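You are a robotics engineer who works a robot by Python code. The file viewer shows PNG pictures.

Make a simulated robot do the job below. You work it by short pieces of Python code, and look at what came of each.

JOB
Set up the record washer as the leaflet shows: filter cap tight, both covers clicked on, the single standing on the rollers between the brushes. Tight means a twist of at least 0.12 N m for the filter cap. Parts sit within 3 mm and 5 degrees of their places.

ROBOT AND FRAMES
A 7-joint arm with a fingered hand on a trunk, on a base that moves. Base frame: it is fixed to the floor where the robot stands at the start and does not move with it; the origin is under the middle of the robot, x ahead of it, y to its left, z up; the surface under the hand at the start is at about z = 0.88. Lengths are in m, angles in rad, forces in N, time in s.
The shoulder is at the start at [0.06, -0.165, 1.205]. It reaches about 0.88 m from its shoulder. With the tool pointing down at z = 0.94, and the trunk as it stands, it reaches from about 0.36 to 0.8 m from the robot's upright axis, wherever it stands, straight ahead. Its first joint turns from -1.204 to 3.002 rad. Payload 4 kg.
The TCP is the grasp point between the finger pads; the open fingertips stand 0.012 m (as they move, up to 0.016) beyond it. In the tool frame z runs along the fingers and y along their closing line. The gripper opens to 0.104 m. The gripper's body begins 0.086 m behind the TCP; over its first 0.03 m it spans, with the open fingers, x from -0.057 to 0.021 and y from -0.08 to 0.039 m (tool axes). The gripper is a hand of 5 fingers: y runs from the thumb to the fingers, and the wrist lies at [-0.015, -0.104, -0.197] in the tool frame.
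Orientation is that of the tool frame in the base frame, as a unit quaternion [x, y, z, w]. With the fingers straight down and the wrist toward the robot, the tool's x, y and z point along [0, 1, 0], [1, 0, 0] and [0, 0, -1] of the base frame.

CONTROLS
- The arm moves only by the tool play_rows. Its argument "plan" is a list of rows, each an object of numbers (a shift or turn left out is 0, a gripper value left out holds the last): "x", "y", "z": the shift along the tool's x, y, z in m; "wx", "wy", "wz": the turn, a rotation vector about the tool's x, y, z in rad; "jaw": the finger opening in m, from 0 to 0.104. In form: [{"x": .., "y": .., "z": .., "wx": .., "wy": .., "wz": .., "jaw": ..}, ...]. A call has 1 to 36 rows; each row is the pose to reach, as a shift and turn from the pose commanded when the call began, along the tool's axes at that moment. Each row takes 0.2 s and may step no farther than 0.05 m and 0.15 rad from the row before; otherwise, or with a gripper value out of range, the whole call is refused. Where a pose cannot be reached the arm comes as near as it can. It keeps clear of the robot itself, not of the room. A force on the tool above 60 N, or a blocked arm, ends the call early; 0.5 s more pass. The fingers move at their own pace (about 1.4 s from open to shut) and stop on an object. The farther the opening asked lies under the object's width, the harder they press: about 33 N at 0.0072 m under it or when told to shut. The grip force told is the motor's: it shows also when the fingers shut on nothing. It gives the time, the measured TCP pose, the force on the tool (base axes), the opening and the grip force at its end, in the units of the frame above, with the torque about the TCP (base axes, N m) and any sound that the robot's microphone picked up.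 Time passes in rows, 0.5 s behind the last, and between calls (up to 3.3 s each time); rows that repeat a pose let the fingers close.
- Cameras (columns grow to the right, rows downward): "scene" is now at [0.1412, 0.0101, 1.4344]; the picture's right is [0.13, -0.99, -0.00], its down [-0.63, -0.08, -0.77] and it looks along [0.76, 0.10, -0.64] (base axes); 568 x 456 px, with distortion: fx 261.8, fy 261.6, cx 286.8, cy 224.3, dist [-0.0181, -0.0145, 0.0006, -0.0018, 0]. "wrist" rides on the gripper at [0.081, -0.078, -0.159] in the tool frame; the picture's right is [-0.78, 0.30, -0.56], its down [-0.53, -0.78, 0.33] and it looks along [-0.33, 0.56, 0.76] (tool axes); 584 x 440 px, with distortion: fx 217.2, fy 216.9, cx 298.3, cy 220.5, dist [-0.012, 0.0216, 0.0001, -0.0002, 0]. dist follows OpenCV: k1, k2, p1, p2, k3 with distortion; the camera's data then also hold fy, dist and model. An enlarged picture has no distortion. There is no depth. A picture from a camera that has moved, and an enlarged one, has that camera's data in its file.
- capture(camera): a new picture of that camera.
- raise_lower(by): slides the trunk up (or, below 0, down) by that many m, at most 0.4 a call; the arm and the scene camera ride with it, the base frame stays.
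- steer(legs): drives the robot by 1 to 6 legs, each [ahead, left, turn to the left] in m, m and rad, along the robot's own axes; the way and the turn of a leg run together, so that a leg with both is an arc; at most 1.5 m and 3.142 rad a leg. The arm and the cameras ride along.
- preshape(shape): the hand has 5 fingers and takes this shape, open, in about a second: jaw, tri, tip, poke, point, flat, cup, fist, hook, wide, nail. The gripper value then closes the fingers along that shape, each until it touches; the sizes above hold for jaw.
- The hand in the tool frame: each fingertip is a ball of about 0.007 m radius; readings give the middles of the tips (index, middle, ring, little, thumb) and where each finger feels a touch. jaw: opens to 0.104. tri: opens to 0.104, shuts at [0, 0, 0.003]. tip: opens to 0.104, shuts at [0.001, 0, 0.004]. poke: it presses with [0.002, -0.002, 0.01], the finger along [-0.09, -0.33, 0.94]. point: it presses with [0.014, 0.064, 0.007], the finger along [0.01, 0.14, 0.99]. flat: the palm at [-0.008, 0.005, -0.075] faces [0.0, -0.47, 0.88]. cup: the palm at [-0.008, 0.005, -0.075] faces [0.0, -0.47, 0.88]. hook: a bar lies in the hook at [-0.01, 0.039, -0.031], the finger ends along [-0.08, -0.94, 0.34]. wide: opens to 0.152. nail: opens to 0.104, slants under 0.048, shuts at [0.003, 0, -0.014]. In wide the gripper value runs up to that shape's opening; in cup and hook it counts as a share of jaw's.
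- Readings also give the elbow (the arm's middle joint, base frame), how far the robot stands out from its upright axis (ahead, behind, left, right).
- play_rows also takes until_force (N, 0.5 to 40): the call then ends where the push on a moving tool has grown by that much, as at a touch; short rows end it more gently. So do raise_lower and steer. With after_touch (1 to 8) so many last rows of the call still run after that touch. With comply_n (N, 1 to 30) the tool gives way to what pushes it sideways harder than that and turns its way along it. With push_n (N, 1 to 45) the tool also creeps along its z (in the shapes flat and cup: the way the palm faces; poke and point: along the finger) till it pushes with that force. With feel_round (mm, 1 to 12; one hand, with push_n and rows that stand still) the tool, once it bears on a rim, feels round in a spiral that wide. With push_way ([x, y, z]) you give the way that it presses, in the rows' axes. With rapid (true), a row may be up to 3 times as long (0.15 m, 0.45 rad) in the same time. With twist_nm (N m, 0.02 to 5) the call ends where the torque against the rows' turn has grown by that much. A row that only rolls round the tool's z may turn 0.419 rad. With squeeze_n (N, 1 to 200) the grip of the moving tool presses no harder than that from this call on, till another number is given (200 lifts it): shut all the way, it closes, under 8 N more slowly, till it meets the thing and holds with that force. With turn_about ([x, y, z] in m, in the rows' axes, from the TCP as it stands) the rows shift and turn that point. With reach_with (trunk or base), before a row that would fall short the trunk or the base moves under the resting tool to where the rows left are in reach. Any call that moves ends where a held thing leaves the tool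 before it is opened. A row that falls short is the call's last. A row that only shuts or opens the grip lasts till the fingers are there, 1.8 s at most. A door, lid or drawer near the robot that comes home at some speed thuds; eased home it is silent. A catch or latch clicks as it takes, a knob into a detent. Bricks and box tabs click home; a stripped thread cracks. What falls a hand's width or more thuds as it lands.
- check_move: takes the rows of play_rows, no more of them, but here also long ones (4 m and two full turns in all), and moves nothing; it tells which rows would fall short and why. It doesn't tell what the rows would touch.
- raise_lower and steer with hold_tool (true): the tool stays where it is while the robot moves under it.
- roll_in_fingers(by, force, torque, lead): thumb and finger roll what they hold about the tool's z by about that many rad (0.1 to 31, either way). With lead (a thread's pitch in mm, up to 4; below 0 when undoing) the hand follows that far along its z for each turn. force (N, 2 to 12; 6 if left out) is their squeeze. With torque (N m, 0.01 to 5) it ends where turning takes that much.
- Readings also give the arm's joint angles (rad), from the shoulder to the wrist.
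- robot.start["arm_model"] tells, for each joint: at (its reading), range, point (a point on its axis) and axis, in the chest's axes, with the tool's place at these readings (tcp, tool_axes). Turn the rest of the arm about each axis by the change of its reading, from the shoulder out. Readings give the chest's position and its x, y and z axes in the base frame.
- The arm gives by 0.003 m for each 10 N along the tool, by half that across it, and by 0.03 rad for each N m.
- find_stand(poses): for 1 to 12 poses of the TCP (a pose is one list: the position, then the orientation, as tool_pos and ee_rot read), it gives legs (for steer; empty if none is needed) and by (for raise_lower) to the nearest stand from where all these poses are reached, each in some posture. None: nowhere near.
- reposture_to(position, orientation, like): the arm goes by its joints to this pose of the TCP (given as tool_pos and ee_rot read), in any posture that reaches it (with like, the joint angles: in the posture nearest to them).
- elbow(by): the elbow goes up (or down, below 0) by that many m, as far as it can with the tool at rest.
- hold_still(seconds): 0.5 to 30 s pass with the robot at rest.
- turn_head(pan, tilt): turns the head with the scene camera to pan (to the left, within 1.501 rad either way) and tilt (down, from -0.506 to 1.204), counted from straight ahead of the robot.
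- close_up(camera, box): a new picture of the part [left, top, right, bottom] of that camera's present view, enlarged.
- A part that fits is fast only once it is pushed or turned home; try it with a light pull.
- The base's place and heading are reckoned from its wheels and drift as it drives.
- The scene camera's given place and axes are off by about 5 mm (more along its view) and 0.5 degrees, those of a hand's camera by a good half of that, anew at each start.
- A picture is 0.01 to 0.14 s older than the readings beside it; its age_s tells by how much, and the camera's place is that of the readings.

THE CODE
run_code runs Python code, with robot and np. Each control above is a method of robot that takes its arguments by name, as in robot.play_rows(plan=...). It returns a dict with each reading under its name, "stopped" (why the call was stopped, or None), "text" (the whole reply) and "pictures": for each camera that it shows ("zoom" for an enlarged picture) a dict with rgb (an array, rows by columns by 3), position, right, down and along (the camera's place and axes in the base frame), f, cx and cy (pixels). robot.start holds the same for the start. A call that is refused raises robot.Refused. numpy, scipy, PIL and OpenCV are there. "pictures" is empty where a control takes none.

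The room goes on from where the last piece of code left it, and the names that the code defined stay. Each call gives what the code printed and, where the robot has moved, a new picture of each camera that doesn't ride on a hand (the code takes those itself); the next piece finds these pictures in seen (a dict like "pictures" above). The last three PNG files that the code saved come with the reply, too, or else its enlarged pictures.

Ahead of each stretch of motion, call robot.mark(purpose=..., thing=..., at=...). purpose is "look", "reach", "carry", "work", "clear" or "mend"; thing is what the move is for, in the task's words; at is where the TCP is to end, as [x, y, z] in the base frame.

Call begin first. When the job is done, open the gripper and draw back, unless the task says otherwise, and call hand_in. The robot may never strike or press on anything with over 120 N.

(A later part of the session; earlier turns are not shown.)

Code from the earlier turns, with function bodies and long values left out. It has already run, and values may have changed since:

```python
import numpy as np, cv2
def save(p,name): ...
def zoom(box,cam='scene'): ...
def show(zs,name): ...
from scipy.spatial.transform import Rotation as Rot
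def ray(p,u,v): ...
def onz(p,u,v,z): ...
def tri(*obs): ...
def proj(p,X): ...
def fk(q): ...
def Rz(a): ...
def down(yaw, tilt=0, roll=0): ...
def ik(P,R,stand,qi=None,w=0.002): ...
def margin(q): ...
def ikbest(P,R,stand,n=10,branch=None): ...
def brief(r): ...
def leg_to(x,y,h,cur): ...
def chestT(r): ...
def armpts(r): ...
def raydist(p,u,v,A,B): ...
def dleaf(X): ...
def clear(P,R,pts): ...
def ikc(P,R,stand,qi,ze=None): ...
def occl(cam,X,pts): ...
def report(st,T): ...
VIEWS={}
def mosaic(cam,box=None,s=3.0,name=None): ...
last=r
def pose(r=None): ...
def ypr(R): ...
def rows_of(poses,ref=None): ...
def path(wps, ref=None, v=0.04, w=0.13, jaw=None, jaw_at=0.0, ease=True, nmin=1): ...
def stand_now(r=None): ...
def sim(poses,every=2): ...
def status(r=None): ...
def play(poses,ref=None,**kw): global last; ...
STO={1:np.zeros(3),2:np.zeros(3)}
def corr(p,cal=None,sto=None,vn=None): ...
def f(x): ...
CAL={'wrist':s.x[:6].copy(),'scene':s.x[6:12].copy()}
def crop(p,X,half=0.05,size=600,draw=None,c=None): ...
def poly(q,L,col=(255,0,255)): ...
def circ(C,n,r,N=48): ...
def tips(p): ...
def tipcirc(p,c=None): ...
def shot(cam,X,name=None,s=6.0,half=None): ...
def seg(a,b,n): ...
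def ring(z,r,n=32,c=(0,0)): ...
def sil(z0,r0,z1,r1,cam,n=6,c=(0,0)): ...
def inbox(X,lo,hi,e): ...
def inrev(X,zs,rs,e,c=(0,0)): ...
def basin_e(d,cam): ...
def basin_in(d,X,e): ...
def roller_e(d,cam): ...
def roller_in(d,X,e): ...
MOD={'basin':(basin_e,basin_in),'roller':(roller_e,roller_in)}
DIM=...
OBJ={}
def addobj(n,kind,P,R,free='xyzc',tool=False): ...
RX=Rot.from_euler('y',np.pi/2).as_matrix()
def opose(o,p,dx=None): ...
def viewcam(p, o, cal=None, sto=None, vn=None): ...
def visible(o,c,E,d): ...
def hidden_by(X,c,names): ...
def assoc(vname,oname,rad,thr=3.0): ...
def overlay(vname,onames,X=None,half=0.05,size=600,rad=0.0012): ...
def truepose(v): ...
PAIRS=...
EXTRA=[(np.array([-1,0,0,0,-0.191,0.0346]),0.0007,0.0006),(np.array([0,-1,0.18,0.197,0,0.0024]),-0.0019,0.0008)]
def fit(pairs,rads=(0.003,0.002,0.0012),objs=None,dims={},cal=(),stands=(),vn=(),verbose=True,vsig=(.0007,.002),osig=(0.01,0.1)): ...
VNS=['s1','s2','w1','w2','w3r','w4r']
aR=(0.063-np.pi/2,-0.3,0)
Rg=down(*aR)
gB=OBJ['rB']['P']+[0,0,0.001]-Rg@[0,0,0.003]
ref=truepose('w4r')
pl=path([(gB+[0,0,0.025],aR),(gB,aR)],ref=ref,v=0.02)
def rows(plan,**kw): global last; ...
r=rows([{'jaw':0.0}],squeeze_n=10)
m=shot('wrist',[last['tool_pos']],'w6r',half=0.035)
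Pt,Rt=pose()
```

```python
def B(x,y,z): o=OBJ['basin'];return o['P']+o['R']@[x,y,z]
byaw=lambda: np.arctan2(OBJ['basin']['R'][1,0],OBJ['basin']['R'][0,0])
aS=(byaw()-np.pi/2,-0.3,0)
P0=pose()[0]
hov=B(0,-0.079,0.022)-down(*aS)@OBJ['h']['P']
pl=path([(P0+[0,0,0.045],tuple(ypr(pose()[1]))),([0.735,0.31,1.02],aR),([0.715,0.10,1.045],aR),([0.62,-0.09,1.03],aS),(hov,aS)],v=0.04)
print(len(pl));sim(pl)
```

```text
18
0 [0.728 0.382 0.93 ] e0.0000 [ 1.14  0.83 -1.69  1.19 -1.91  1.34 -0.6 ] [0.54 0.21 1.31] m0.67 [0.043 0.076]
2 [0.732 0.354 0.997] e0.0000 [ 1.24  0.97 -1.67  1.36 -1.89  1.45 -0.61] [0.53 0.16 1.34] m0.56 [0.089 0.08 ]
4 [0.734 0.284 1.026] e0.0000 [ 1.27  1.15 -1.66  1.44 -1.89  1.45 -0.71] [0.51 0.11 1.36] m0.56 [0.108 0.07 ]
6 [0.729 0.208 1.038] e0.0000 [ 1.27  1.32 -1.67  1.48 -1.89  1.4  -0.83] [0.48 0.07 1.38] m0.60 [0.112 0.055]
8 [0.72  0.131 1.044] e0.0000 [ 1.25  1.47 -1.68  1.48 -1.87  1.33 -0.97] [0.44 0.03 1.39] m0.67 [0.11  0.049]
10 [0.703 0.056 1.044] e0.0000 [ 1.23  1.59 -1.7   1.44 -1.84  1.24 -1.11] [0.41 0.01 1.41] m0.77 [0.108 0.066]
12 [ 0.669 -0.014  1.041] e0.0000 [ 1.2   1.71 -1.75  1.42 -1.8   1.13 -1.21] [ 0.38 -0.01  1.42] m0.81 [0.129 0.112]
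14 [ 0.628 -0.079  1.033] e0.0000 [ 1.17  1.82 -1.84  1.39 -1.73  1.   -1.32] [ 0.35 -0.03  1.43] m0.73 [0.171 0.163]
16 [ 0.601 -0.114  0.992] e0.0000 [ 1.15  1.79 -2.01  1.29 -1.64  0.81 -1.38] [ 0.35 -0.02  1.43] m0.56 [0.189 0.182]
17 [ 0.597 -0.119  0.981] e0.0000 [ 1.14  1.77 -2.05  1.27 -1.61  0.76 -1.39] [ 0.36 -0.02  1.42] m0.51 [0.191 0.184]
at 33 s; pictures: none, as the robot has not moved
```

```python
robot.mark(purpose='carry',thing='first roller',at=(B(0,-0.079,-0.013)).round(4).tolist())
r=play(pl);print(r['fingertips'])
m=shot('wrist',[B(0.03,0.02,0),B(0.03,-0.2,0),B(-0.03,-0.2,0),B(0.03,-0.05,-0.06),last['tool_pos']],'w7',half=0.02);save(m,'a.png')
m=shot('scene',[B(0,0.13,0),B(0,-0.2,0)],'s7',half=0.03);save(m,'b.png')
```

```text
stop: stopped in row 18: the held thing left the tool; the commanded pose is now the measured one | t 37.4 P [ 0.5929 -0.1203  0.9846] ypr [-1.563 -0.299  0.001] F [0.0, 0.5, 0.3] T [0.05, 0.02, 0.0] gap 0.0 grip 1.5
   q [1.173, 1.803, -2.035, 1.306, -1.653, 0.801, -1.372] elbow [0.3456, -0.0251, 1.426] chest z 1.4105 clear [0.195 0.186]
    ["joints allow a turn about the tool's z of: [1.047, -0.698]", 'stopped in row 18: the held thing left the tool; the commanded pose is now the measured one']
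[[0.0021, 0.007, 0.004], [-0.0076, -0.0034, -0.048], [-0.0248, -0.0071, -0.0562], [-0.0358, -0.009, -0.0621], [-0.0004, -0.0079, 0.0032]]
at 37 s; pictures: scene, a.png, b.png
```

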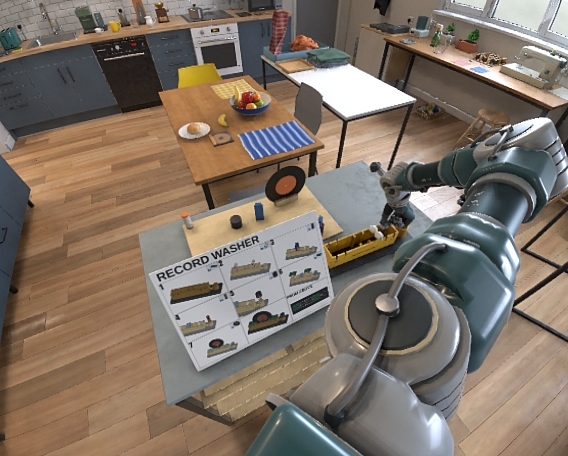

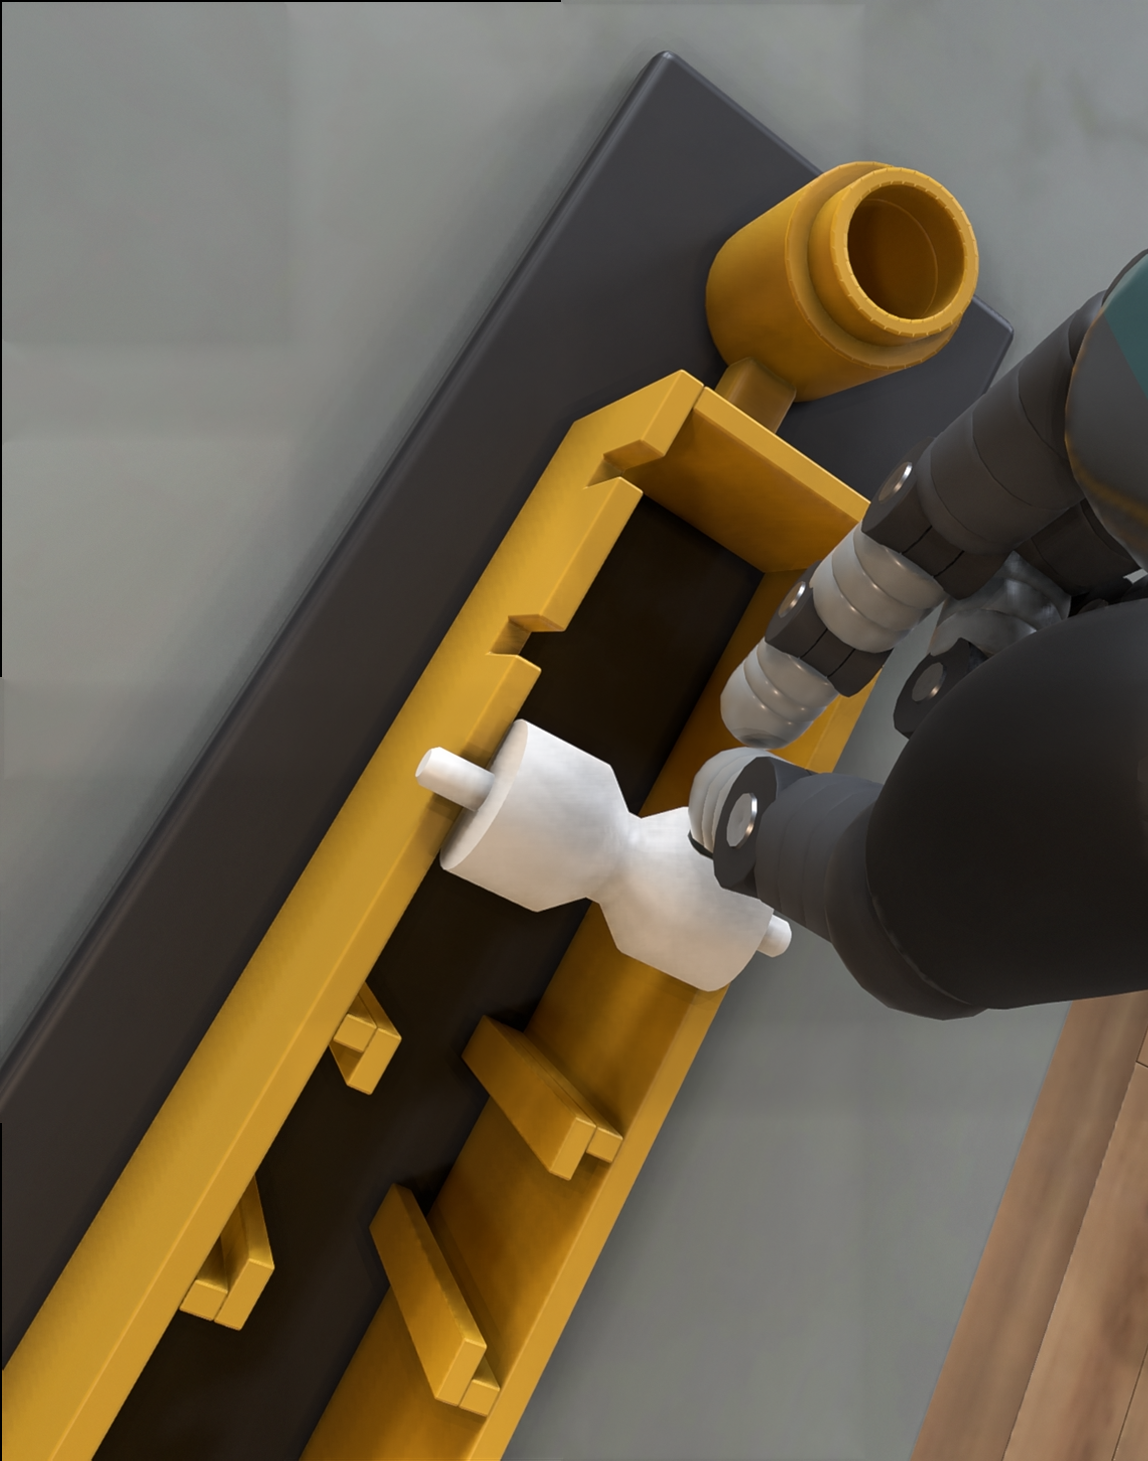

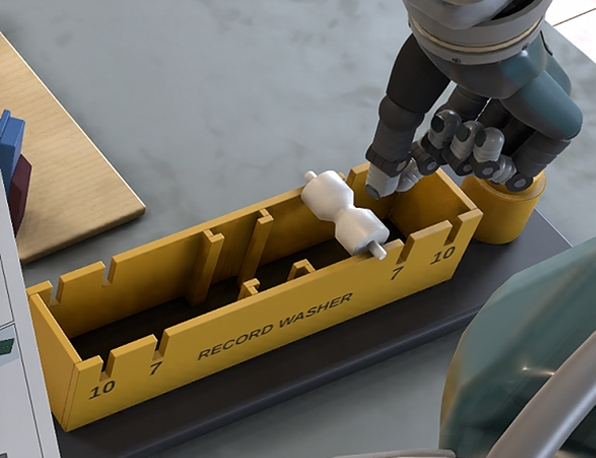

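```python
addobj('r1','roller',B(0,-0.058,0.003),OBJ['basin']['R']@RX,free='xyzbc')
VIEWS['w7']['mask']=[[(690,830),(690,760),(720,745),(718,690),(860,500),(1100,290),(1148,240),(1148,990),(930,1025),(830,940),(715,885)]]
VIEWS['w7']['occ']=['r1'];VIEWS['s7']['occ']=['r1']
VIEWS['s7']['mask']=[[(365,195),(365,150),(410,30),(400,0),(596,0),(596,150),(535,195),(420,180),(400,200)],[(435,458),(460,340),(596,240),(596,458)]]
fit([('w7','basin'),('s7','basin')],objs=[],vn=['w7','s7'],rads=(0.004,0.003,0.002),vsig=(.002,.004))
fit([('w7','r1'),('s7','r1')],rads=(0.005,0.003,0.002))
PAIRS+=[('w7','basin'),('s7','basin'),('w7','r1'),('s7','r1'),('w5r','rB')];VNS+=['w7','s7','w5r']
fit(PAIRS,dims={'basin':'all','roller':'all'},stands=[1],cal=['wrist','scene'],vn=VNS,rads=(0.0015,0.0012,0.001))
o=OBJ['basin'];print('r1 in basin',o['R'].T@(OBJ['r1']['P']-o['P']),o['R'].T@OBJ['r1']['R'][:,2])
show([overlay('w7',['basin','r1'],B(0,-0.1,0),0.1,1100),overlay('s7',['basin','r1'],B(0,-0.06,0),0.07,700)],'a.png')
now=robot.capture(camera='wrist')['pictures']['wrist'];print(proj(now,OBJ['r1']['P']));save(now,'b.png')
```

```text
w7/basin n278 0.62; s7/basin n310 0.34
vn w7 [-0.0003  0.0012  0.0009 -0.0004 -0.0001 -0.0024]
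vn s7 [ 0.0002  0.0014  0.0008 -0.0001 -0.0008 -0.0011]
w7/r1 n67 0.13; s7/r1 n76 0.25
r1 P [ 0.5966 -0.0955  0.9593] x [-0.002 -0.    -1.   ] z [ 0.999  0.044 -0.002] sd [0.0001 0.0001 0.0002 0.0072 0.0036]
w1/basin n276 0.51; s1/basin n432 0.28; w3t/basin n328 0.34; w1/rA n79 0.39; w1/rB n79 0.26; w2/rA n80 0.36; w2/rB n80 0.35; w3r/rA n76 0.19; w3r/rB n76 0.18; w2/basin n273 0.54; w4r/rA n33 0.24; w4r/rB n78 0.21; w4/basin n319 0.37; s2/basin n137 0.23; w7/basin n276 0.34; s7/basin n315 0.24; w7/r1 n67 0.12; s7/r1 n76 0.23; w5r/rB n60 0.15
basin P [ 0.5959 -0.0404  0.9557] x [1.    0.015 0.   ] z [0. 0. 1.] sd [0.0007 0.0007 0.0013 0.0015]
r1 P [ 0.5972 -0.0965  0.9587] x [-0. -0. -1.] z [ 0.999  0.046 -0.   ] sd [0.0008 0.0008 0.0013 0.0073 0.004 ]
rA P [0.724  0.448  0.9054] x [ 0.  0. -1.] z [0.998 0.064 0.   ] sd [0.0006 0.0006 0.0013 0.0031]
rB P [0.7282 0.3831 0.9055] x [ 0.  0. -1.] z [0.998 0.065 0.   ] sd [0.0006 0.0005 0.0013 0.0026]
basin {'L': 129.8, 'W': 28.9, 't': 5.0, 'H': 59.7, 's7': 79.1, 's10': 111.9, 'sw': 3.5, 'sd': 18.9, 'ch': 16.4, 'ct': 4.0, 'cg': 4.9, 'cl': 4.1, 'co': 12.0, 'cz': 0.0, 'hx': 0.1, 'hy': -179.8, 'hz': -9.7, 'hn': 9.8, 'ri': 13.0, 'rn': 16.4, 'rb': 20.8}
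roller {'r': 12.1, 'h': 23.0, 'g': 8.0, 'g0': 1.8, 'rw': 7.3, 'ra': 3.0, 'a': 33.1}
wrist [-0.0002  0.0021  0.0054 -0.002  -0.002  -0.0034] [0.0006 0.0006 0.0013 0.0013 0.0013 0.0015]
scene [ 0.0007 -0.0031 -0.0089  0.0023  0.0009  0.0015] [0.0015 0.0017 0.0018 0.002  0.0023 0.0018]
stand 1 [-0.0008 -0.0015  0.0006]
vn s1 [ 0.     -0.0003 -0.0001 -0.      0.0004 -0.0007]
vn s2 [ 0.0001 -0.     -0.     -0.0002 -0.0001  0.0006]
vn w1 [-0.      0.0003  0.0001 -0.0001 -0.0003 -0.0001]
vn w2 [ 0.0002 -0.0001  0.0002 -0.0009 -0.0013  0.0015]
vn w3r [-0.0009 -0.0002  0.0005  0.0017  0.0006  0.0011]
vn w4r [ 0.0008  0.0009 -0.0014  0.0006 -0.0013 -0.0011]
vn w7 [ 0.0001  0.0002  0.0002 -0.0002  0.0004 -0.0012]
vn s7 [ 0.0001  0.0003  0.0002  0.     -0.0004 -0.    ]
vn w5r [-0.0003 -0.001   0.0003 -0.     -0.0002 -0.0001]
r1 in basin [ 0.0004 -0.0562  0.003 ] [ 0.9995  0.0303 -0.0002]
[[269.8845 279.1977]]
at 37 s; pictures: a.png, b.png
```

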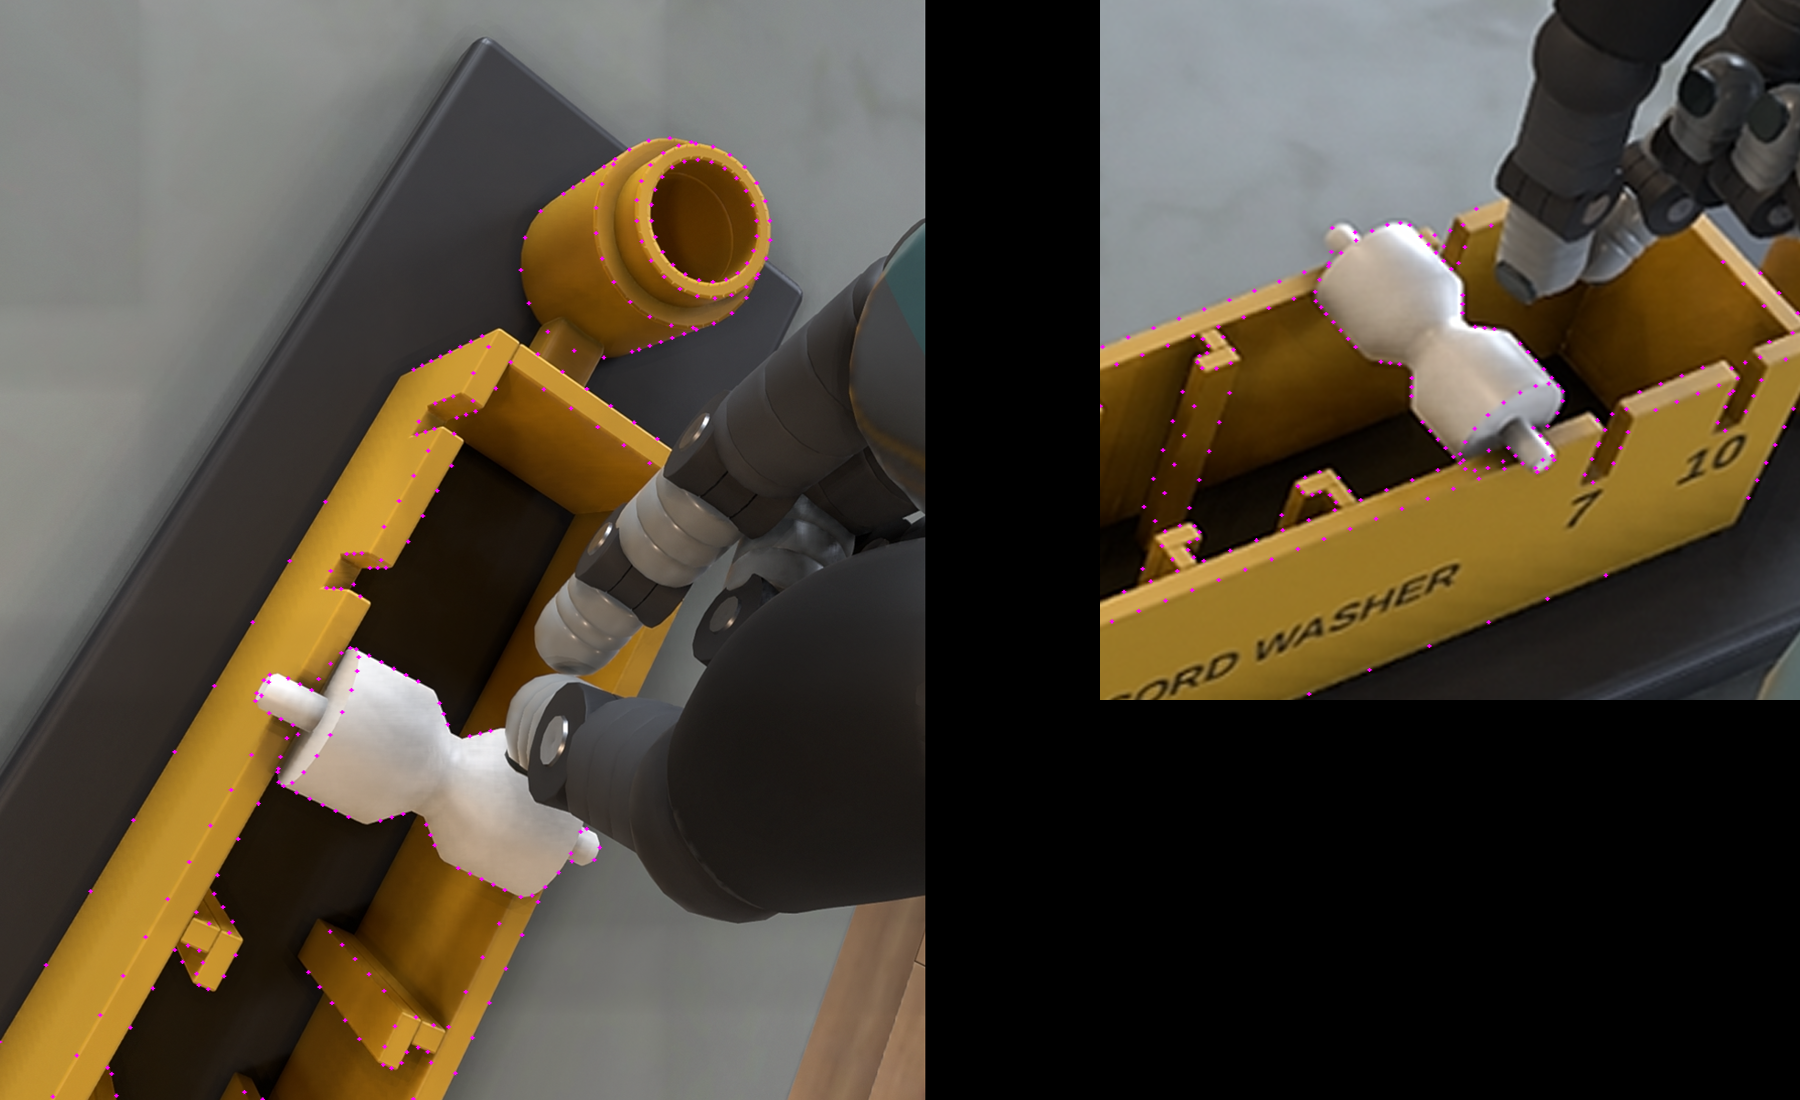

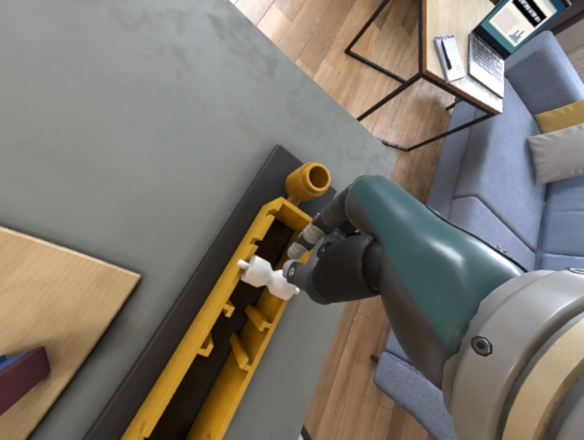

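```python
robot.mark(purpose='mend',thing='first roller',at=B(0,-0.056,0.006).round(4).tolist())
aS=(byaw()-np.pi/2,-0.3,0);Rg=down(*aS)
g=OBJ['r1']['P']-Rg@[0,0,0.0028]
ref=truepose('w7')
pl=[(ref[0]+[0.002,0.004,0.002],Rg,0.036),(ref[0]+[0.003,0.012,0.002],Rg,0.036),(g+[0,0,0.022],Rg,0.036),(g+[0,0,0.012],Rg,0.036),(g+[0,0,0.004],Rg,0.036),(g,Rg,0.036)]
r=play(pl,ref)
def look(name,objs_fit,static=('basin',),X=None,half=0.05,scene=False,mask=None,rads=(0.003,0.002,0.0012),occ=()):
    m=shot('wrist',X if X is not None else [last['tool_pos']],name,half=half);m['occ']=list(occ)
    pr=[(name,s) for s in static]
    if static: fit(pr,objs=[],vn=[name],rads=rads,vsig=(.001,.002))
    if objs_fit: fit([(name,o) for o in objs_fit],rads=rads)
    return m
m=look('w8',[],half=0.07,occ=['r1'])
fit([('w8','r1')],rads=(0.002,0.0012),osig=(0.001,0.02))
Pt,Rt=truepose('w8');print(Pt,ypr(Rt),'roller in tool',Rt.T@(OBJ['r1']['P']-Pt),r['fingertips'])
show([overlay('w8',['basin','r1'],Pt,0.06,900)],'a.png')
```

```text
stop: None | t 39.1 P [ 0.5987 -0.0966  0.9608] ypr [-1.552 -0.303  0.001] F [-0.9, 0.1, -0.1] T [0.0, 0.0, 0.0] gap 0.0331 grip 0.0
   q [1.136, 1.74, -2.063, 1.316, -1.67, 0.752, -1.283] elbow [0.3647, -0.0163, 1.4184] chest z 1.4105 clear [0.169 0.159]
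    ["joints allow a turn about the tool's z of: [1.047, -0.698]"]
w8/basin n140 0.33
vn w8 [ 0.0002  0.0012 -0.0007 -0.0002  0.0006 -0.0002]
w8/r1 n65 0.12
r1 P [ 0.5969 -0.0966  0.9586] x [-0.005 -0.    -1.   ] z [ 0.999  0.044 -0.005] sd [0.0003 0.0001 0.0007 0.011  0.0047]
[ 0.5989 -0.0954  0.9601] [-1.5528 -0.3032  0.0001] roller in tool [-0.002   0.0015  0.0011] [[0.0006, 0.0249, 0.0044], [-0.0082, -0.0028, -0.0472], [-0.0245, -0.0071, -0.0555], [-0.0359, -0.0079, -0.0615], [-0.0007, -0.0258, 0.0036]]
at 39 s; pictures: scene, a.png
```

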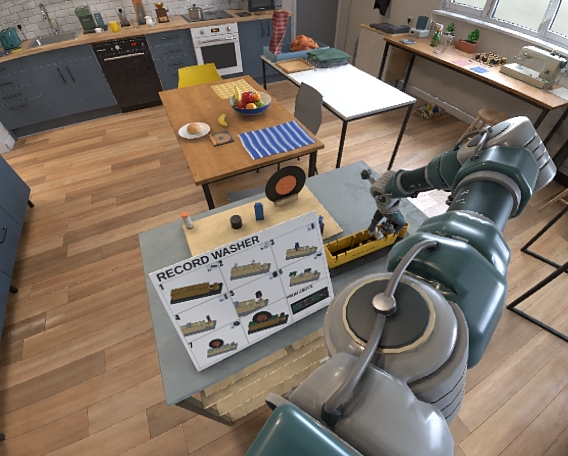

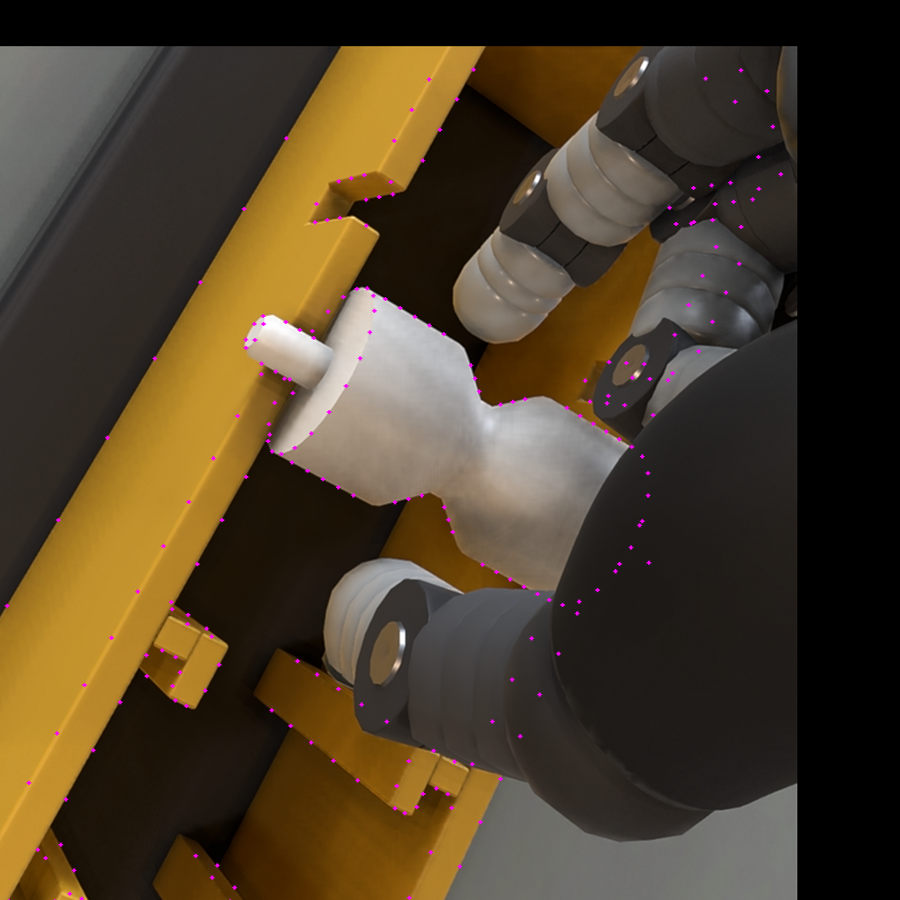

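```python
d=dict(x=-0.0018,y=0.0012,z=-0.0010)
r=rows([dict(d,jaw=0.028),dict(d,jaw=0.0)],squeeze_n=4);print(r['fingertips'])
def inhand(name,init=None,half=0.06,static=('basin',),rads=(0.003,0.002,0.0012),osig=(0.003,0.1),obj='h'):
    m=shot('wrist',[last['tool_pos']],name,half=half);m['occ']=[obj]
    if static: fit([(name,s) for s in static],objs=[],vn=[name],rads=rads,vsig=(.001,.002),verbose=False)
    Pt,Rt=truepose(name)
    if init: OBJ[obj]['P']=Rt.T@(OBJ[init]['P']-Pt);OBJ[obj]['R']=Rt.T@OBJ[init]['R']
    fit([(name,obj)],rads=rads,osig=osig)
    o=OBJ['basin'];Pw=Pt+Rt@OBJ[obj]['P'];Rw=Rt@OBJ[obj]['R']
    print('vn',m.get('vn'),'| in basin',o['R'].T@(Pw-o['P']),'x',o['R'].T@Rw[:,0],'z',o['R'].T@Rw[:,2])
    return Pt,Rt
Pt,Rt=inhand('w9',init='r1')
show([overlay('w9',['basin','h'],Pt,0.05,800)],'a.png')
```

```text
stop: None | t 41.4 P [ 0.597  -0.0983  0.9618] ypr [-1.552 -0.303  0.001] F [-0.2, 0.1, 1.9] T [0.0, -0.06, 0.01] gap 0.0115 grip 4.1
   q [1.134, 1.744, -2.061, 1.319, -1.672, 0.75, -1.285] elbow [0.3632, -0.0168, 1.42] chest z 1.4105 clear [0.17  0.161]
    ['touch: [[0.0008, 0.0071, 0.0046], -, -, -, [-0.0003, -0.0086, 0.0036]]', "joints allow a turn about the tool's z of: [1.222, -0.698]"]
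[[0.0014, 0.0121, 0.0042], [-0.0065, -0.0035, -0.0545], [-0.025, -0.0057, -0.0619], [-0.0354, -0.0071, -0.068], [0.0001, -0.0146, 0.003]]
w9/h n54 0.19
h P [-0.0017 -0.0012  0.0025] x [-0.026  0.299  0.954] z [ 0.999 -0.016  0.032] sd [0.0004 0.0006 0.0011 0.015  0.0085]
vn [ 0.0017 -0.0006 -0.0004  0.0001 -0.0003  0.0001] | in basin [ 0.0002 -0.0567  0.0037] x [-0.0251 -0.     -0.9997] z [ 0.9993  0.0276 -0.0251]
at 41 s; pictures: scene, a.png
```

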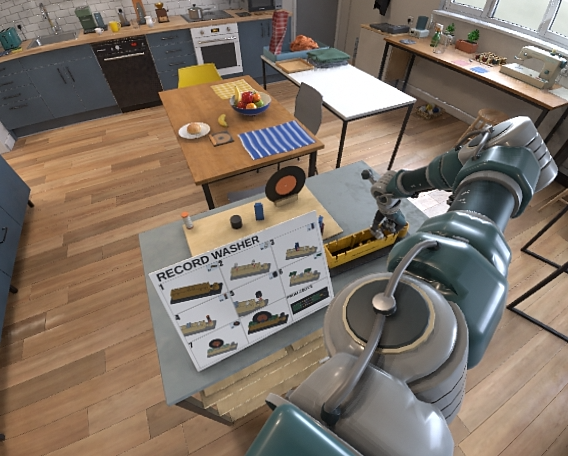

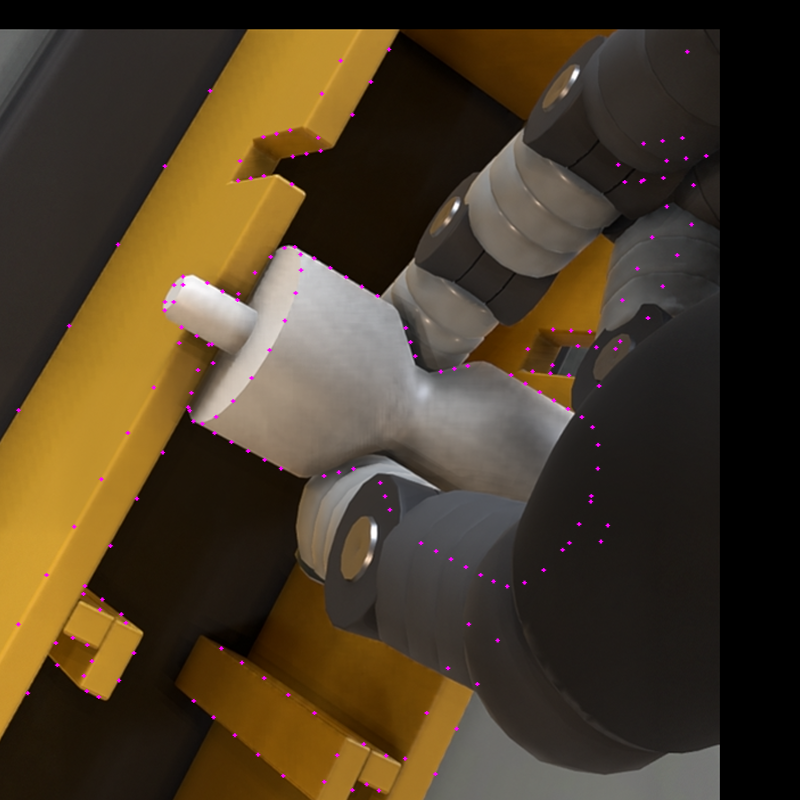

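```python
def rel(steps,about=None,**kw):
    # steps: (shift in base axes, rotvec in base axes, jaw), from the commanded pose; turn about tool point 'about'
    R=pose()[1];plan=[]
    for s in steps:
        d=R.T@np.array(s[0],float);w=R.T@np.array(s[1] if len(s)>1 and s[1] is not None else [0,0,0.],float)
        if about is not None: d=d+np.array(about)-Rot.from_rotvec(w).apply(about)
        row=dict(x=d[0],y=d[1],z=d[2],wx=w[0],wy=w[1],wz=w[2])
        if len(s)>2 and s[2] is not None: row['jaw']=s[2]
        plan.append({k:round(float(v),5) for k,v in row.items()})
    return rows(plan,**kw)
Rb=OBJ['basin']['R']
r=rel([(Rb@[0,-0.003,0.0025],[0,0,-0.005]),(Rb@[0,-0.015,0.003],[0,0,-0.012]),(Rb@[0,-0.0224,0.0025],[0,0,-0.012])])
Pt,Rt=inhand('w10');print(r['fingertips'])
m=shot('scene',[last['tool_pos']],'s10',half=0.06);m['occ']=['h']
show([overlay('w10',['basin','h'],Pt,0.05,800),overlay('s10',['basin','h'],Pt,0.05,800)],'a.png')
```

```text
stop: None | t 42.4 P [ 0.5974 -0.1197  0.9644] ypr [-1.563 -0.305 -0.001] F [-0.3, 0.2, 0.0] T [0.0, 0.01, -0.03] gap 0.0112 grip 4.4
   q [1.131, 1.737, -2.08, 1.244, -1.585, 0.731, -1.379] elbow [0.3646, -0.0153, 1.4175] chest z 1.4105 clear [0.192 0.182]
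    ['touch: [[0.0011, 0.0067, 0.0042], -, -, -, [0.0005, -0.0091, 0.0032]]', "joints allow a turn about the tool's z of: [1.047, -0.698]"]
w10/h n56 0.29
h P [ 0.0005 -0.0004  0.003 ] x [-0.034  0.299  0.954] z [ 0.999 -0.018  0.041] sd [0.0004 0.0006 0.0011 0.0156 0.0087]
vn [-0.0001  0.0001 -0.0005  0.0003  0.0004  0.    ] | in basin [ 0.0006 -0.078   0.0054] x [-0.0351  0.0023 -0.9994] z [ 0.9991  0.0219 -0.035 ]
[[0.0014, 0.0121, 0.0042], [-0.0065, -0.0035, -0.0545], [-0.025, -0.0057, -0.0619], [-0.0354, -0.0071, -0.068], [0.0001, -0.0146, 0.003]]
at 42 s; pictures: scene, a.png
```

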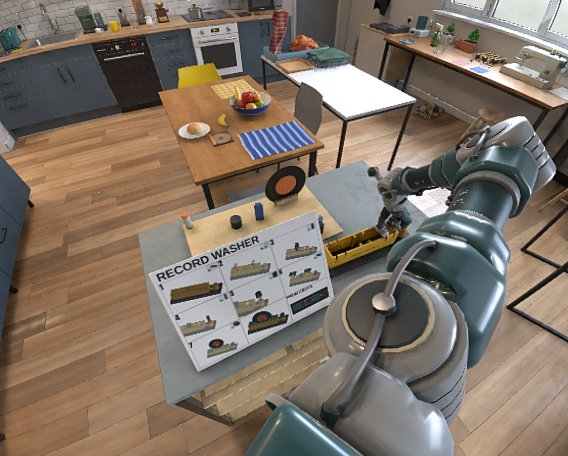

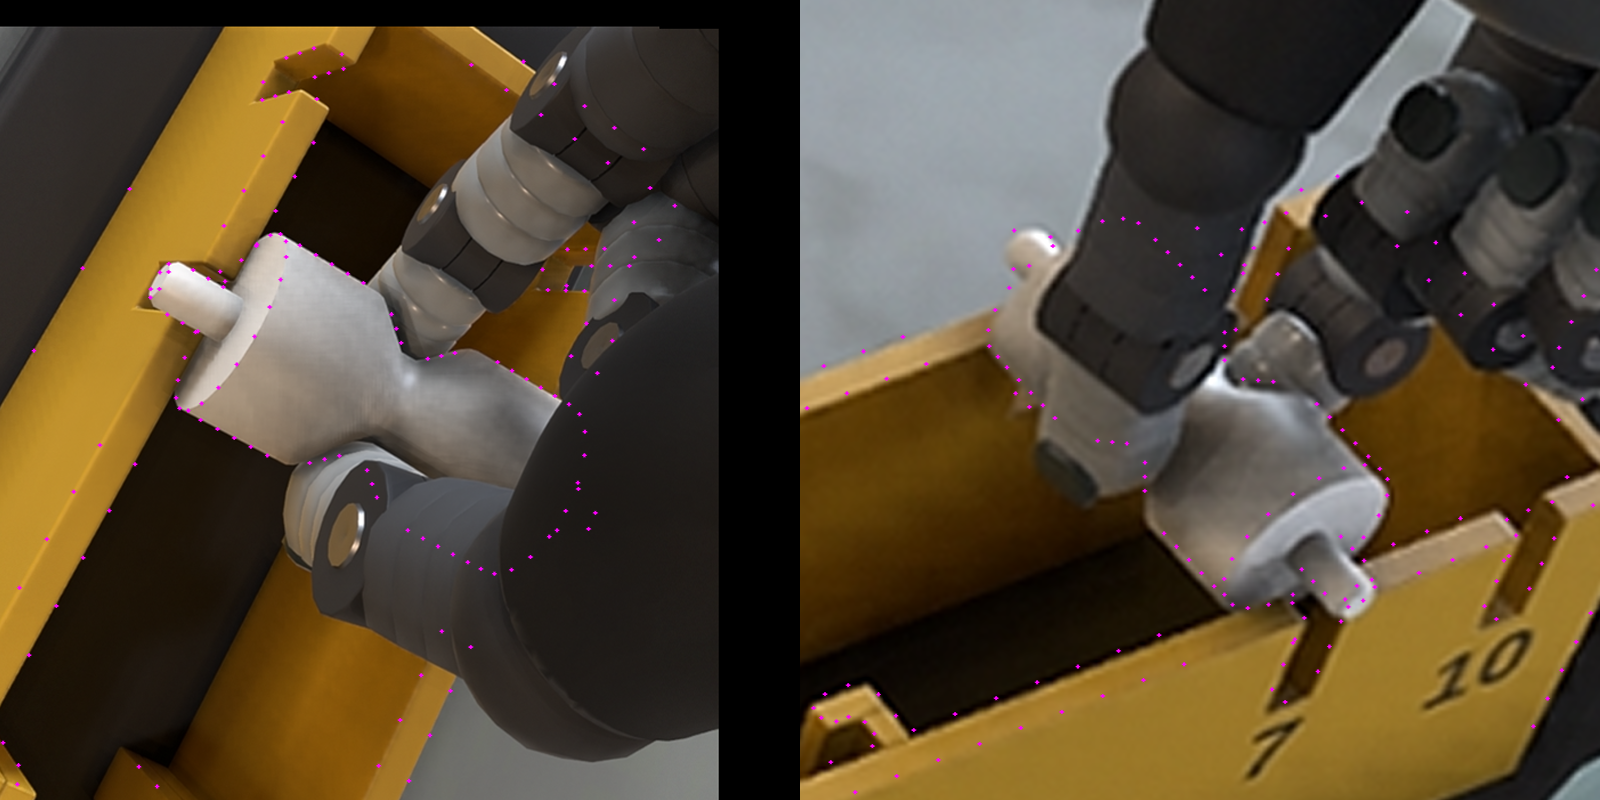

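```python
w=[0,0,-0.018]
r=rel([(Rb@[-0.0005,-0.0011,-0.0005],w),(Rb@[-0.0005,-0.0011,-0.005],w),(Rb@[-0.0005,-0.0011,-0.012],w),(Rb@[-0.0005,-0.0011,-0.018],w),(Rb@[-0.0005,-0.0011,-0.0215],w)],until_force=2.5)
Pt,Rt=inhand('w11');print(r['fingertips'])
m=shot('scene',[last['tool_pos']],'s11',half=0.06);m['occ']=['h']
show([crop(VIEWS['w11'],Pt,0.05,800),crop(m,Pt,0.05,800)],'a.png')
```

```text
stop: stopped in row 5: the force on the tool changed by as much as was asked; the commanded pose now lies on the row's line, as far along as the tool got | t 44.3 P [ 0.5981 -0.1213  0.9433] ypr [-1.585 -0.303 -0.002] F [0.0, 0.7, 0.5] T [0.02, 0.02, -0.02] gap 0.0106 grip 3.9
   q [1.1, 1.67, -2.143, 1.183, -1.503, 0.665, -1.374] elbow [0.38, -0.0064, 1.4063] chest z 1.4105 clear [0.19 0.18]
    ['touch: [[0.0008, 0.0068, 0.0037], -, -, -, [0.0009, -0.0088, 0.0032]]', "joints allow a turn about the tool's z of: [0.873, -0.524]", "stopped in row 5: the force on the tool changed by as much as was asked; the commanded pose now lies on the row's line, as far along as the tool got"]
w11/h n40 0.54
h P [-0.0001 -0.0011  0.002 ] x [-0.042  0.298  0.953] z [ 0.999 -0.009  0.047] sd [0.0005 0.0006 0.0012 0.023  0.0118]
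vn [ 0.0007  0.0003 -0.0006 -0.      0.0003 -0.0002] | in basin [ 0.0016 -0.0791 -0.0146] x [-0.0448  0.0012 -0.999 ] z [ 0.999  -0.0062 -0.0448]
[[0.0014, 0.0121, 0.0042], [-0.0065, -0.0035, -0.0545], [-0.025, -0.0057, -0.0619], [-0.0354, -0.0071, -0.068], [-0.0001, -0.0155, 0.0033]]
at 44 s; pictures: scene, a.png
```

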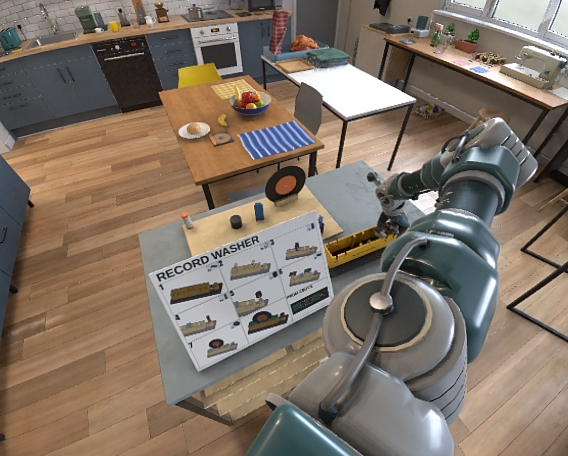

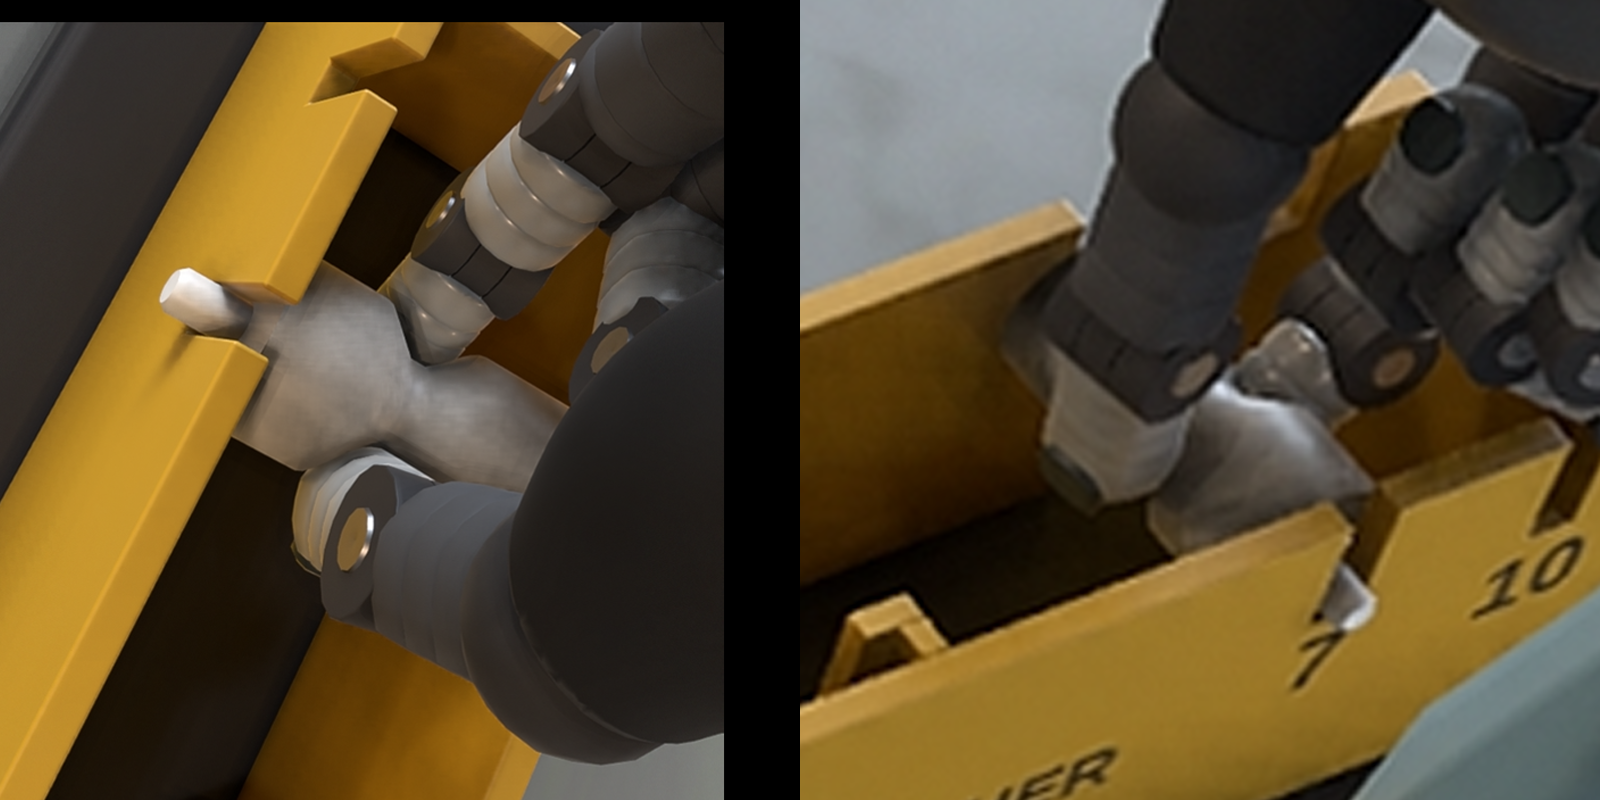

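```python
robot.mark(purpose='clear',thing='first roller',at=(pose()[0]+[0,0,0.06]).round(4).tolist())
r=rel([([0,0,0],None,0.034),([0,0,0.012],None,0.034),([0,0,0.04],None,0.036),([0.005,0.005,0.065],None,0.036)])
OBJ['r1']['P']=B(0,-0.0791,-0.016);OBJ['r1']['R']=OBJ['basin']['R']@RX
m=look('w12',['r1'],X=[B(0,-0.08,0)],half=0.07,occ=['r1'])
o=OBJ['basin'];print('r1 in basin',o['R'].T@(OBJ['r1']['P']-o['P']),o['R'].T@OBJ['r1']['R'][:,2])
show([overlay('w12',['basin','r1'],B(0,-0.08,0),0.06,800)],'a.png')
aR=(0.064-np.pi/2,-0.3,0);Rg=down(*aR);gA=OBJ['rA']['P']-Rg@[0,0,0.0028]
ref=truepose('w12')
pl=path([([0.70,0.06,1.045],aR),([0.735,0.25,1.04],aR),([0.728,0.43,0.99],aR),(gA+[0,0,0.04],aR)],ref=ref,v=0.042)
print(len(pl));sim(pl+path([(gA,aR)],ref=pl[-1][:2]))
```

```text
stop: None | t 46.8 P [ 0.6022 -0.117   1.0076] ypr [-1.585 -0.301 -0.002] F [0.4, -1.0, -0.5] T [0.02, -0.02, 0.02] gap 0.0375 grip 0.0
   q [1.119, 1.829, -1.915, 1.326, -1.651, 0.876, -1.372] elbow [0.3409, -0.0271, 1.4335] chest z 1.4105 clear [0.199 0.188]
    ["joints allow a turn about the tool's z of: [1.047, -0.698]"]
w12/basin n128 0.33
vn w12 [-0.0006 -0.0004 -0.0008 -0.0002  0.0001  0.0004]
w12/r1 n68 0.11
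r1 P [ 0.5981 -0.1197  0.9399] x [ 0.006  0.    -1.   ] z [1.    0.018 0.006] sd [0.0004 0.0002 0.0011 0.0166 0.0048]
r1 in basin [ 0.001  -0.0794 -0.0158] [1.     0.0023 0.0064]
17
0 [ 0.614 -0.102  1.012] e0.0000 [ 1.12  1.8  -1.89  1.33 -1.67  0.91 -1.35] [ 0.35 -0.03  1.43] m0.68 [0.183 0.175]
2 [ 0.658 -0.036  1.033] e0.0000 [ 1.16  1.73 -1.76  1.4  -1.77  1.08 -1.25] [ 0.37 -0.02  1.42] m0.81 [0.137 0.128]
4 [0.693 0.038 1.044] e0.0000 [ 1.2   1.62 -1.69  1.45 -1.84  1.22 -1.14] [ 0.4  -0.    1.41] m0.79 [0.11  0.075]
6 [0.715 0.117 1.044] e0.0000 [ 1.24  1.49 -1.66  1.47 -1.87  1.33 -0.99] [0.44 0.02 1.39] m0.68 [0.108 0.047]
8 [0.731 0.198 1.042] e0.0000 [ 1.26  1.33 -1.64  1.47 -1.89  1.41 -0.86] [0.47 0.06 1.38] m0.59 [0.115 0.056]
10 [0.735 0.28  1.038] e0.0000 [ 1.28  1.16 -1.64  1.45 -1.89  1.48 -0.72] [0.51 0.11 1.37] m0.53 [0.116 0.066]
12 [0.732 0.36  1.022] e0.0000 [ 1.27  0.97 -1.64  1.38 -1.89  1.52 -0.61] [0.53 0.16 1.35] m0.49 [0.106 0.075]
14 [0.728 0.433 0.986] e0.0000 [ 1.23  0.77 -1.64  1.23 -1.89  1.49 -0.54] [0.54 0.23 1.32] m0.51 [0.081 0.084]
16 [0.724 0.447 0.948] e0.0000 [ 1.17  0.69 -1.65  1.13 -1.91  1.43 -0.54] [0.54 0.25 1.3 ] m0.57 [0.053 0.078]
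18 [0.724 0.447 0.917] e0.0000 [ 1.12  0.64 -1.66  1.04 -1.92  1.37 -0.57] [0.54 0.26 1.29] m0.63 [0.031 0.077]
19 [0.724 0.447 0.908] e0.0000 [ 1.11  0.63 -1.66  1.01 -1.92  1.36 -0.57] [0.54 0.27 1.28] m0.65 [0.024 0.079]
at 47 s; pictures: scene, a.png
```

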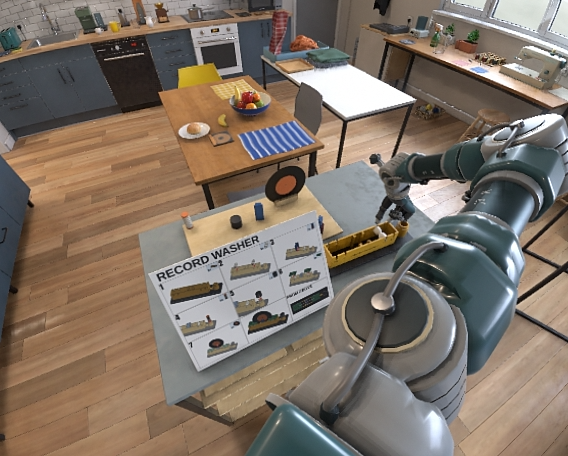

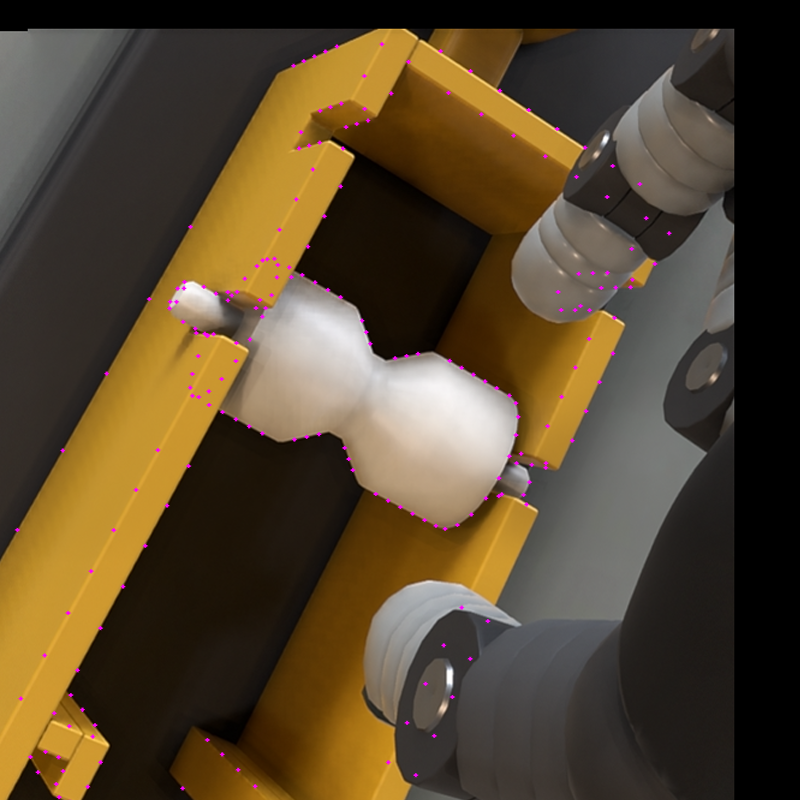

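```python
robot.mark(purpose='reach',thing='second roller',at=gA.round(4).tolist())
r=play(pl,ref)
m=look('w13',[],static=('rA',),X=[OBJ['rA']['P'],last['tool_pos']],half=0.04,rads=(0.004,0.002,0.0012))
Pt,Rt=truepose('w13');print(Pt,ypr(Rt),'roller in tool',Rt.T@(OBJ['rA']['P']-Pt))
show([overlay('w13',['rA'],half=0.06,size=800)],'a.png')
```

```text
stop: None | t 51.3 P [0.723  0.4486 0.951 ] ypr [-1.505 -0.305  0.004] F [-0.2, -0.2, 0.2] T [0.0, -0.03, 0.0] gap 0.0371 grip 0.1
   q [1.169, 0.717, -1.637, 1.18, -1.929, 1.445, -0.524] elbow [0.5412, 0.2446, 1.3054] chest z 1.412 clear [0.056 0.077]
    ["joints allow a turn about the tool's z of: [1.047, -3.84]"]
w13/rA n74 0.13
vn w13 [ 0.0016 -0.0011 -0.0003 -0.0002 -0.0004 -0.0001]
[0.7246 0.4475 0.9507] [-1.5054 -0.305   0.0044] roller in tool [-0.0007  0.0131  0.0434]
at 51 s; pictures: scene, a.png
```

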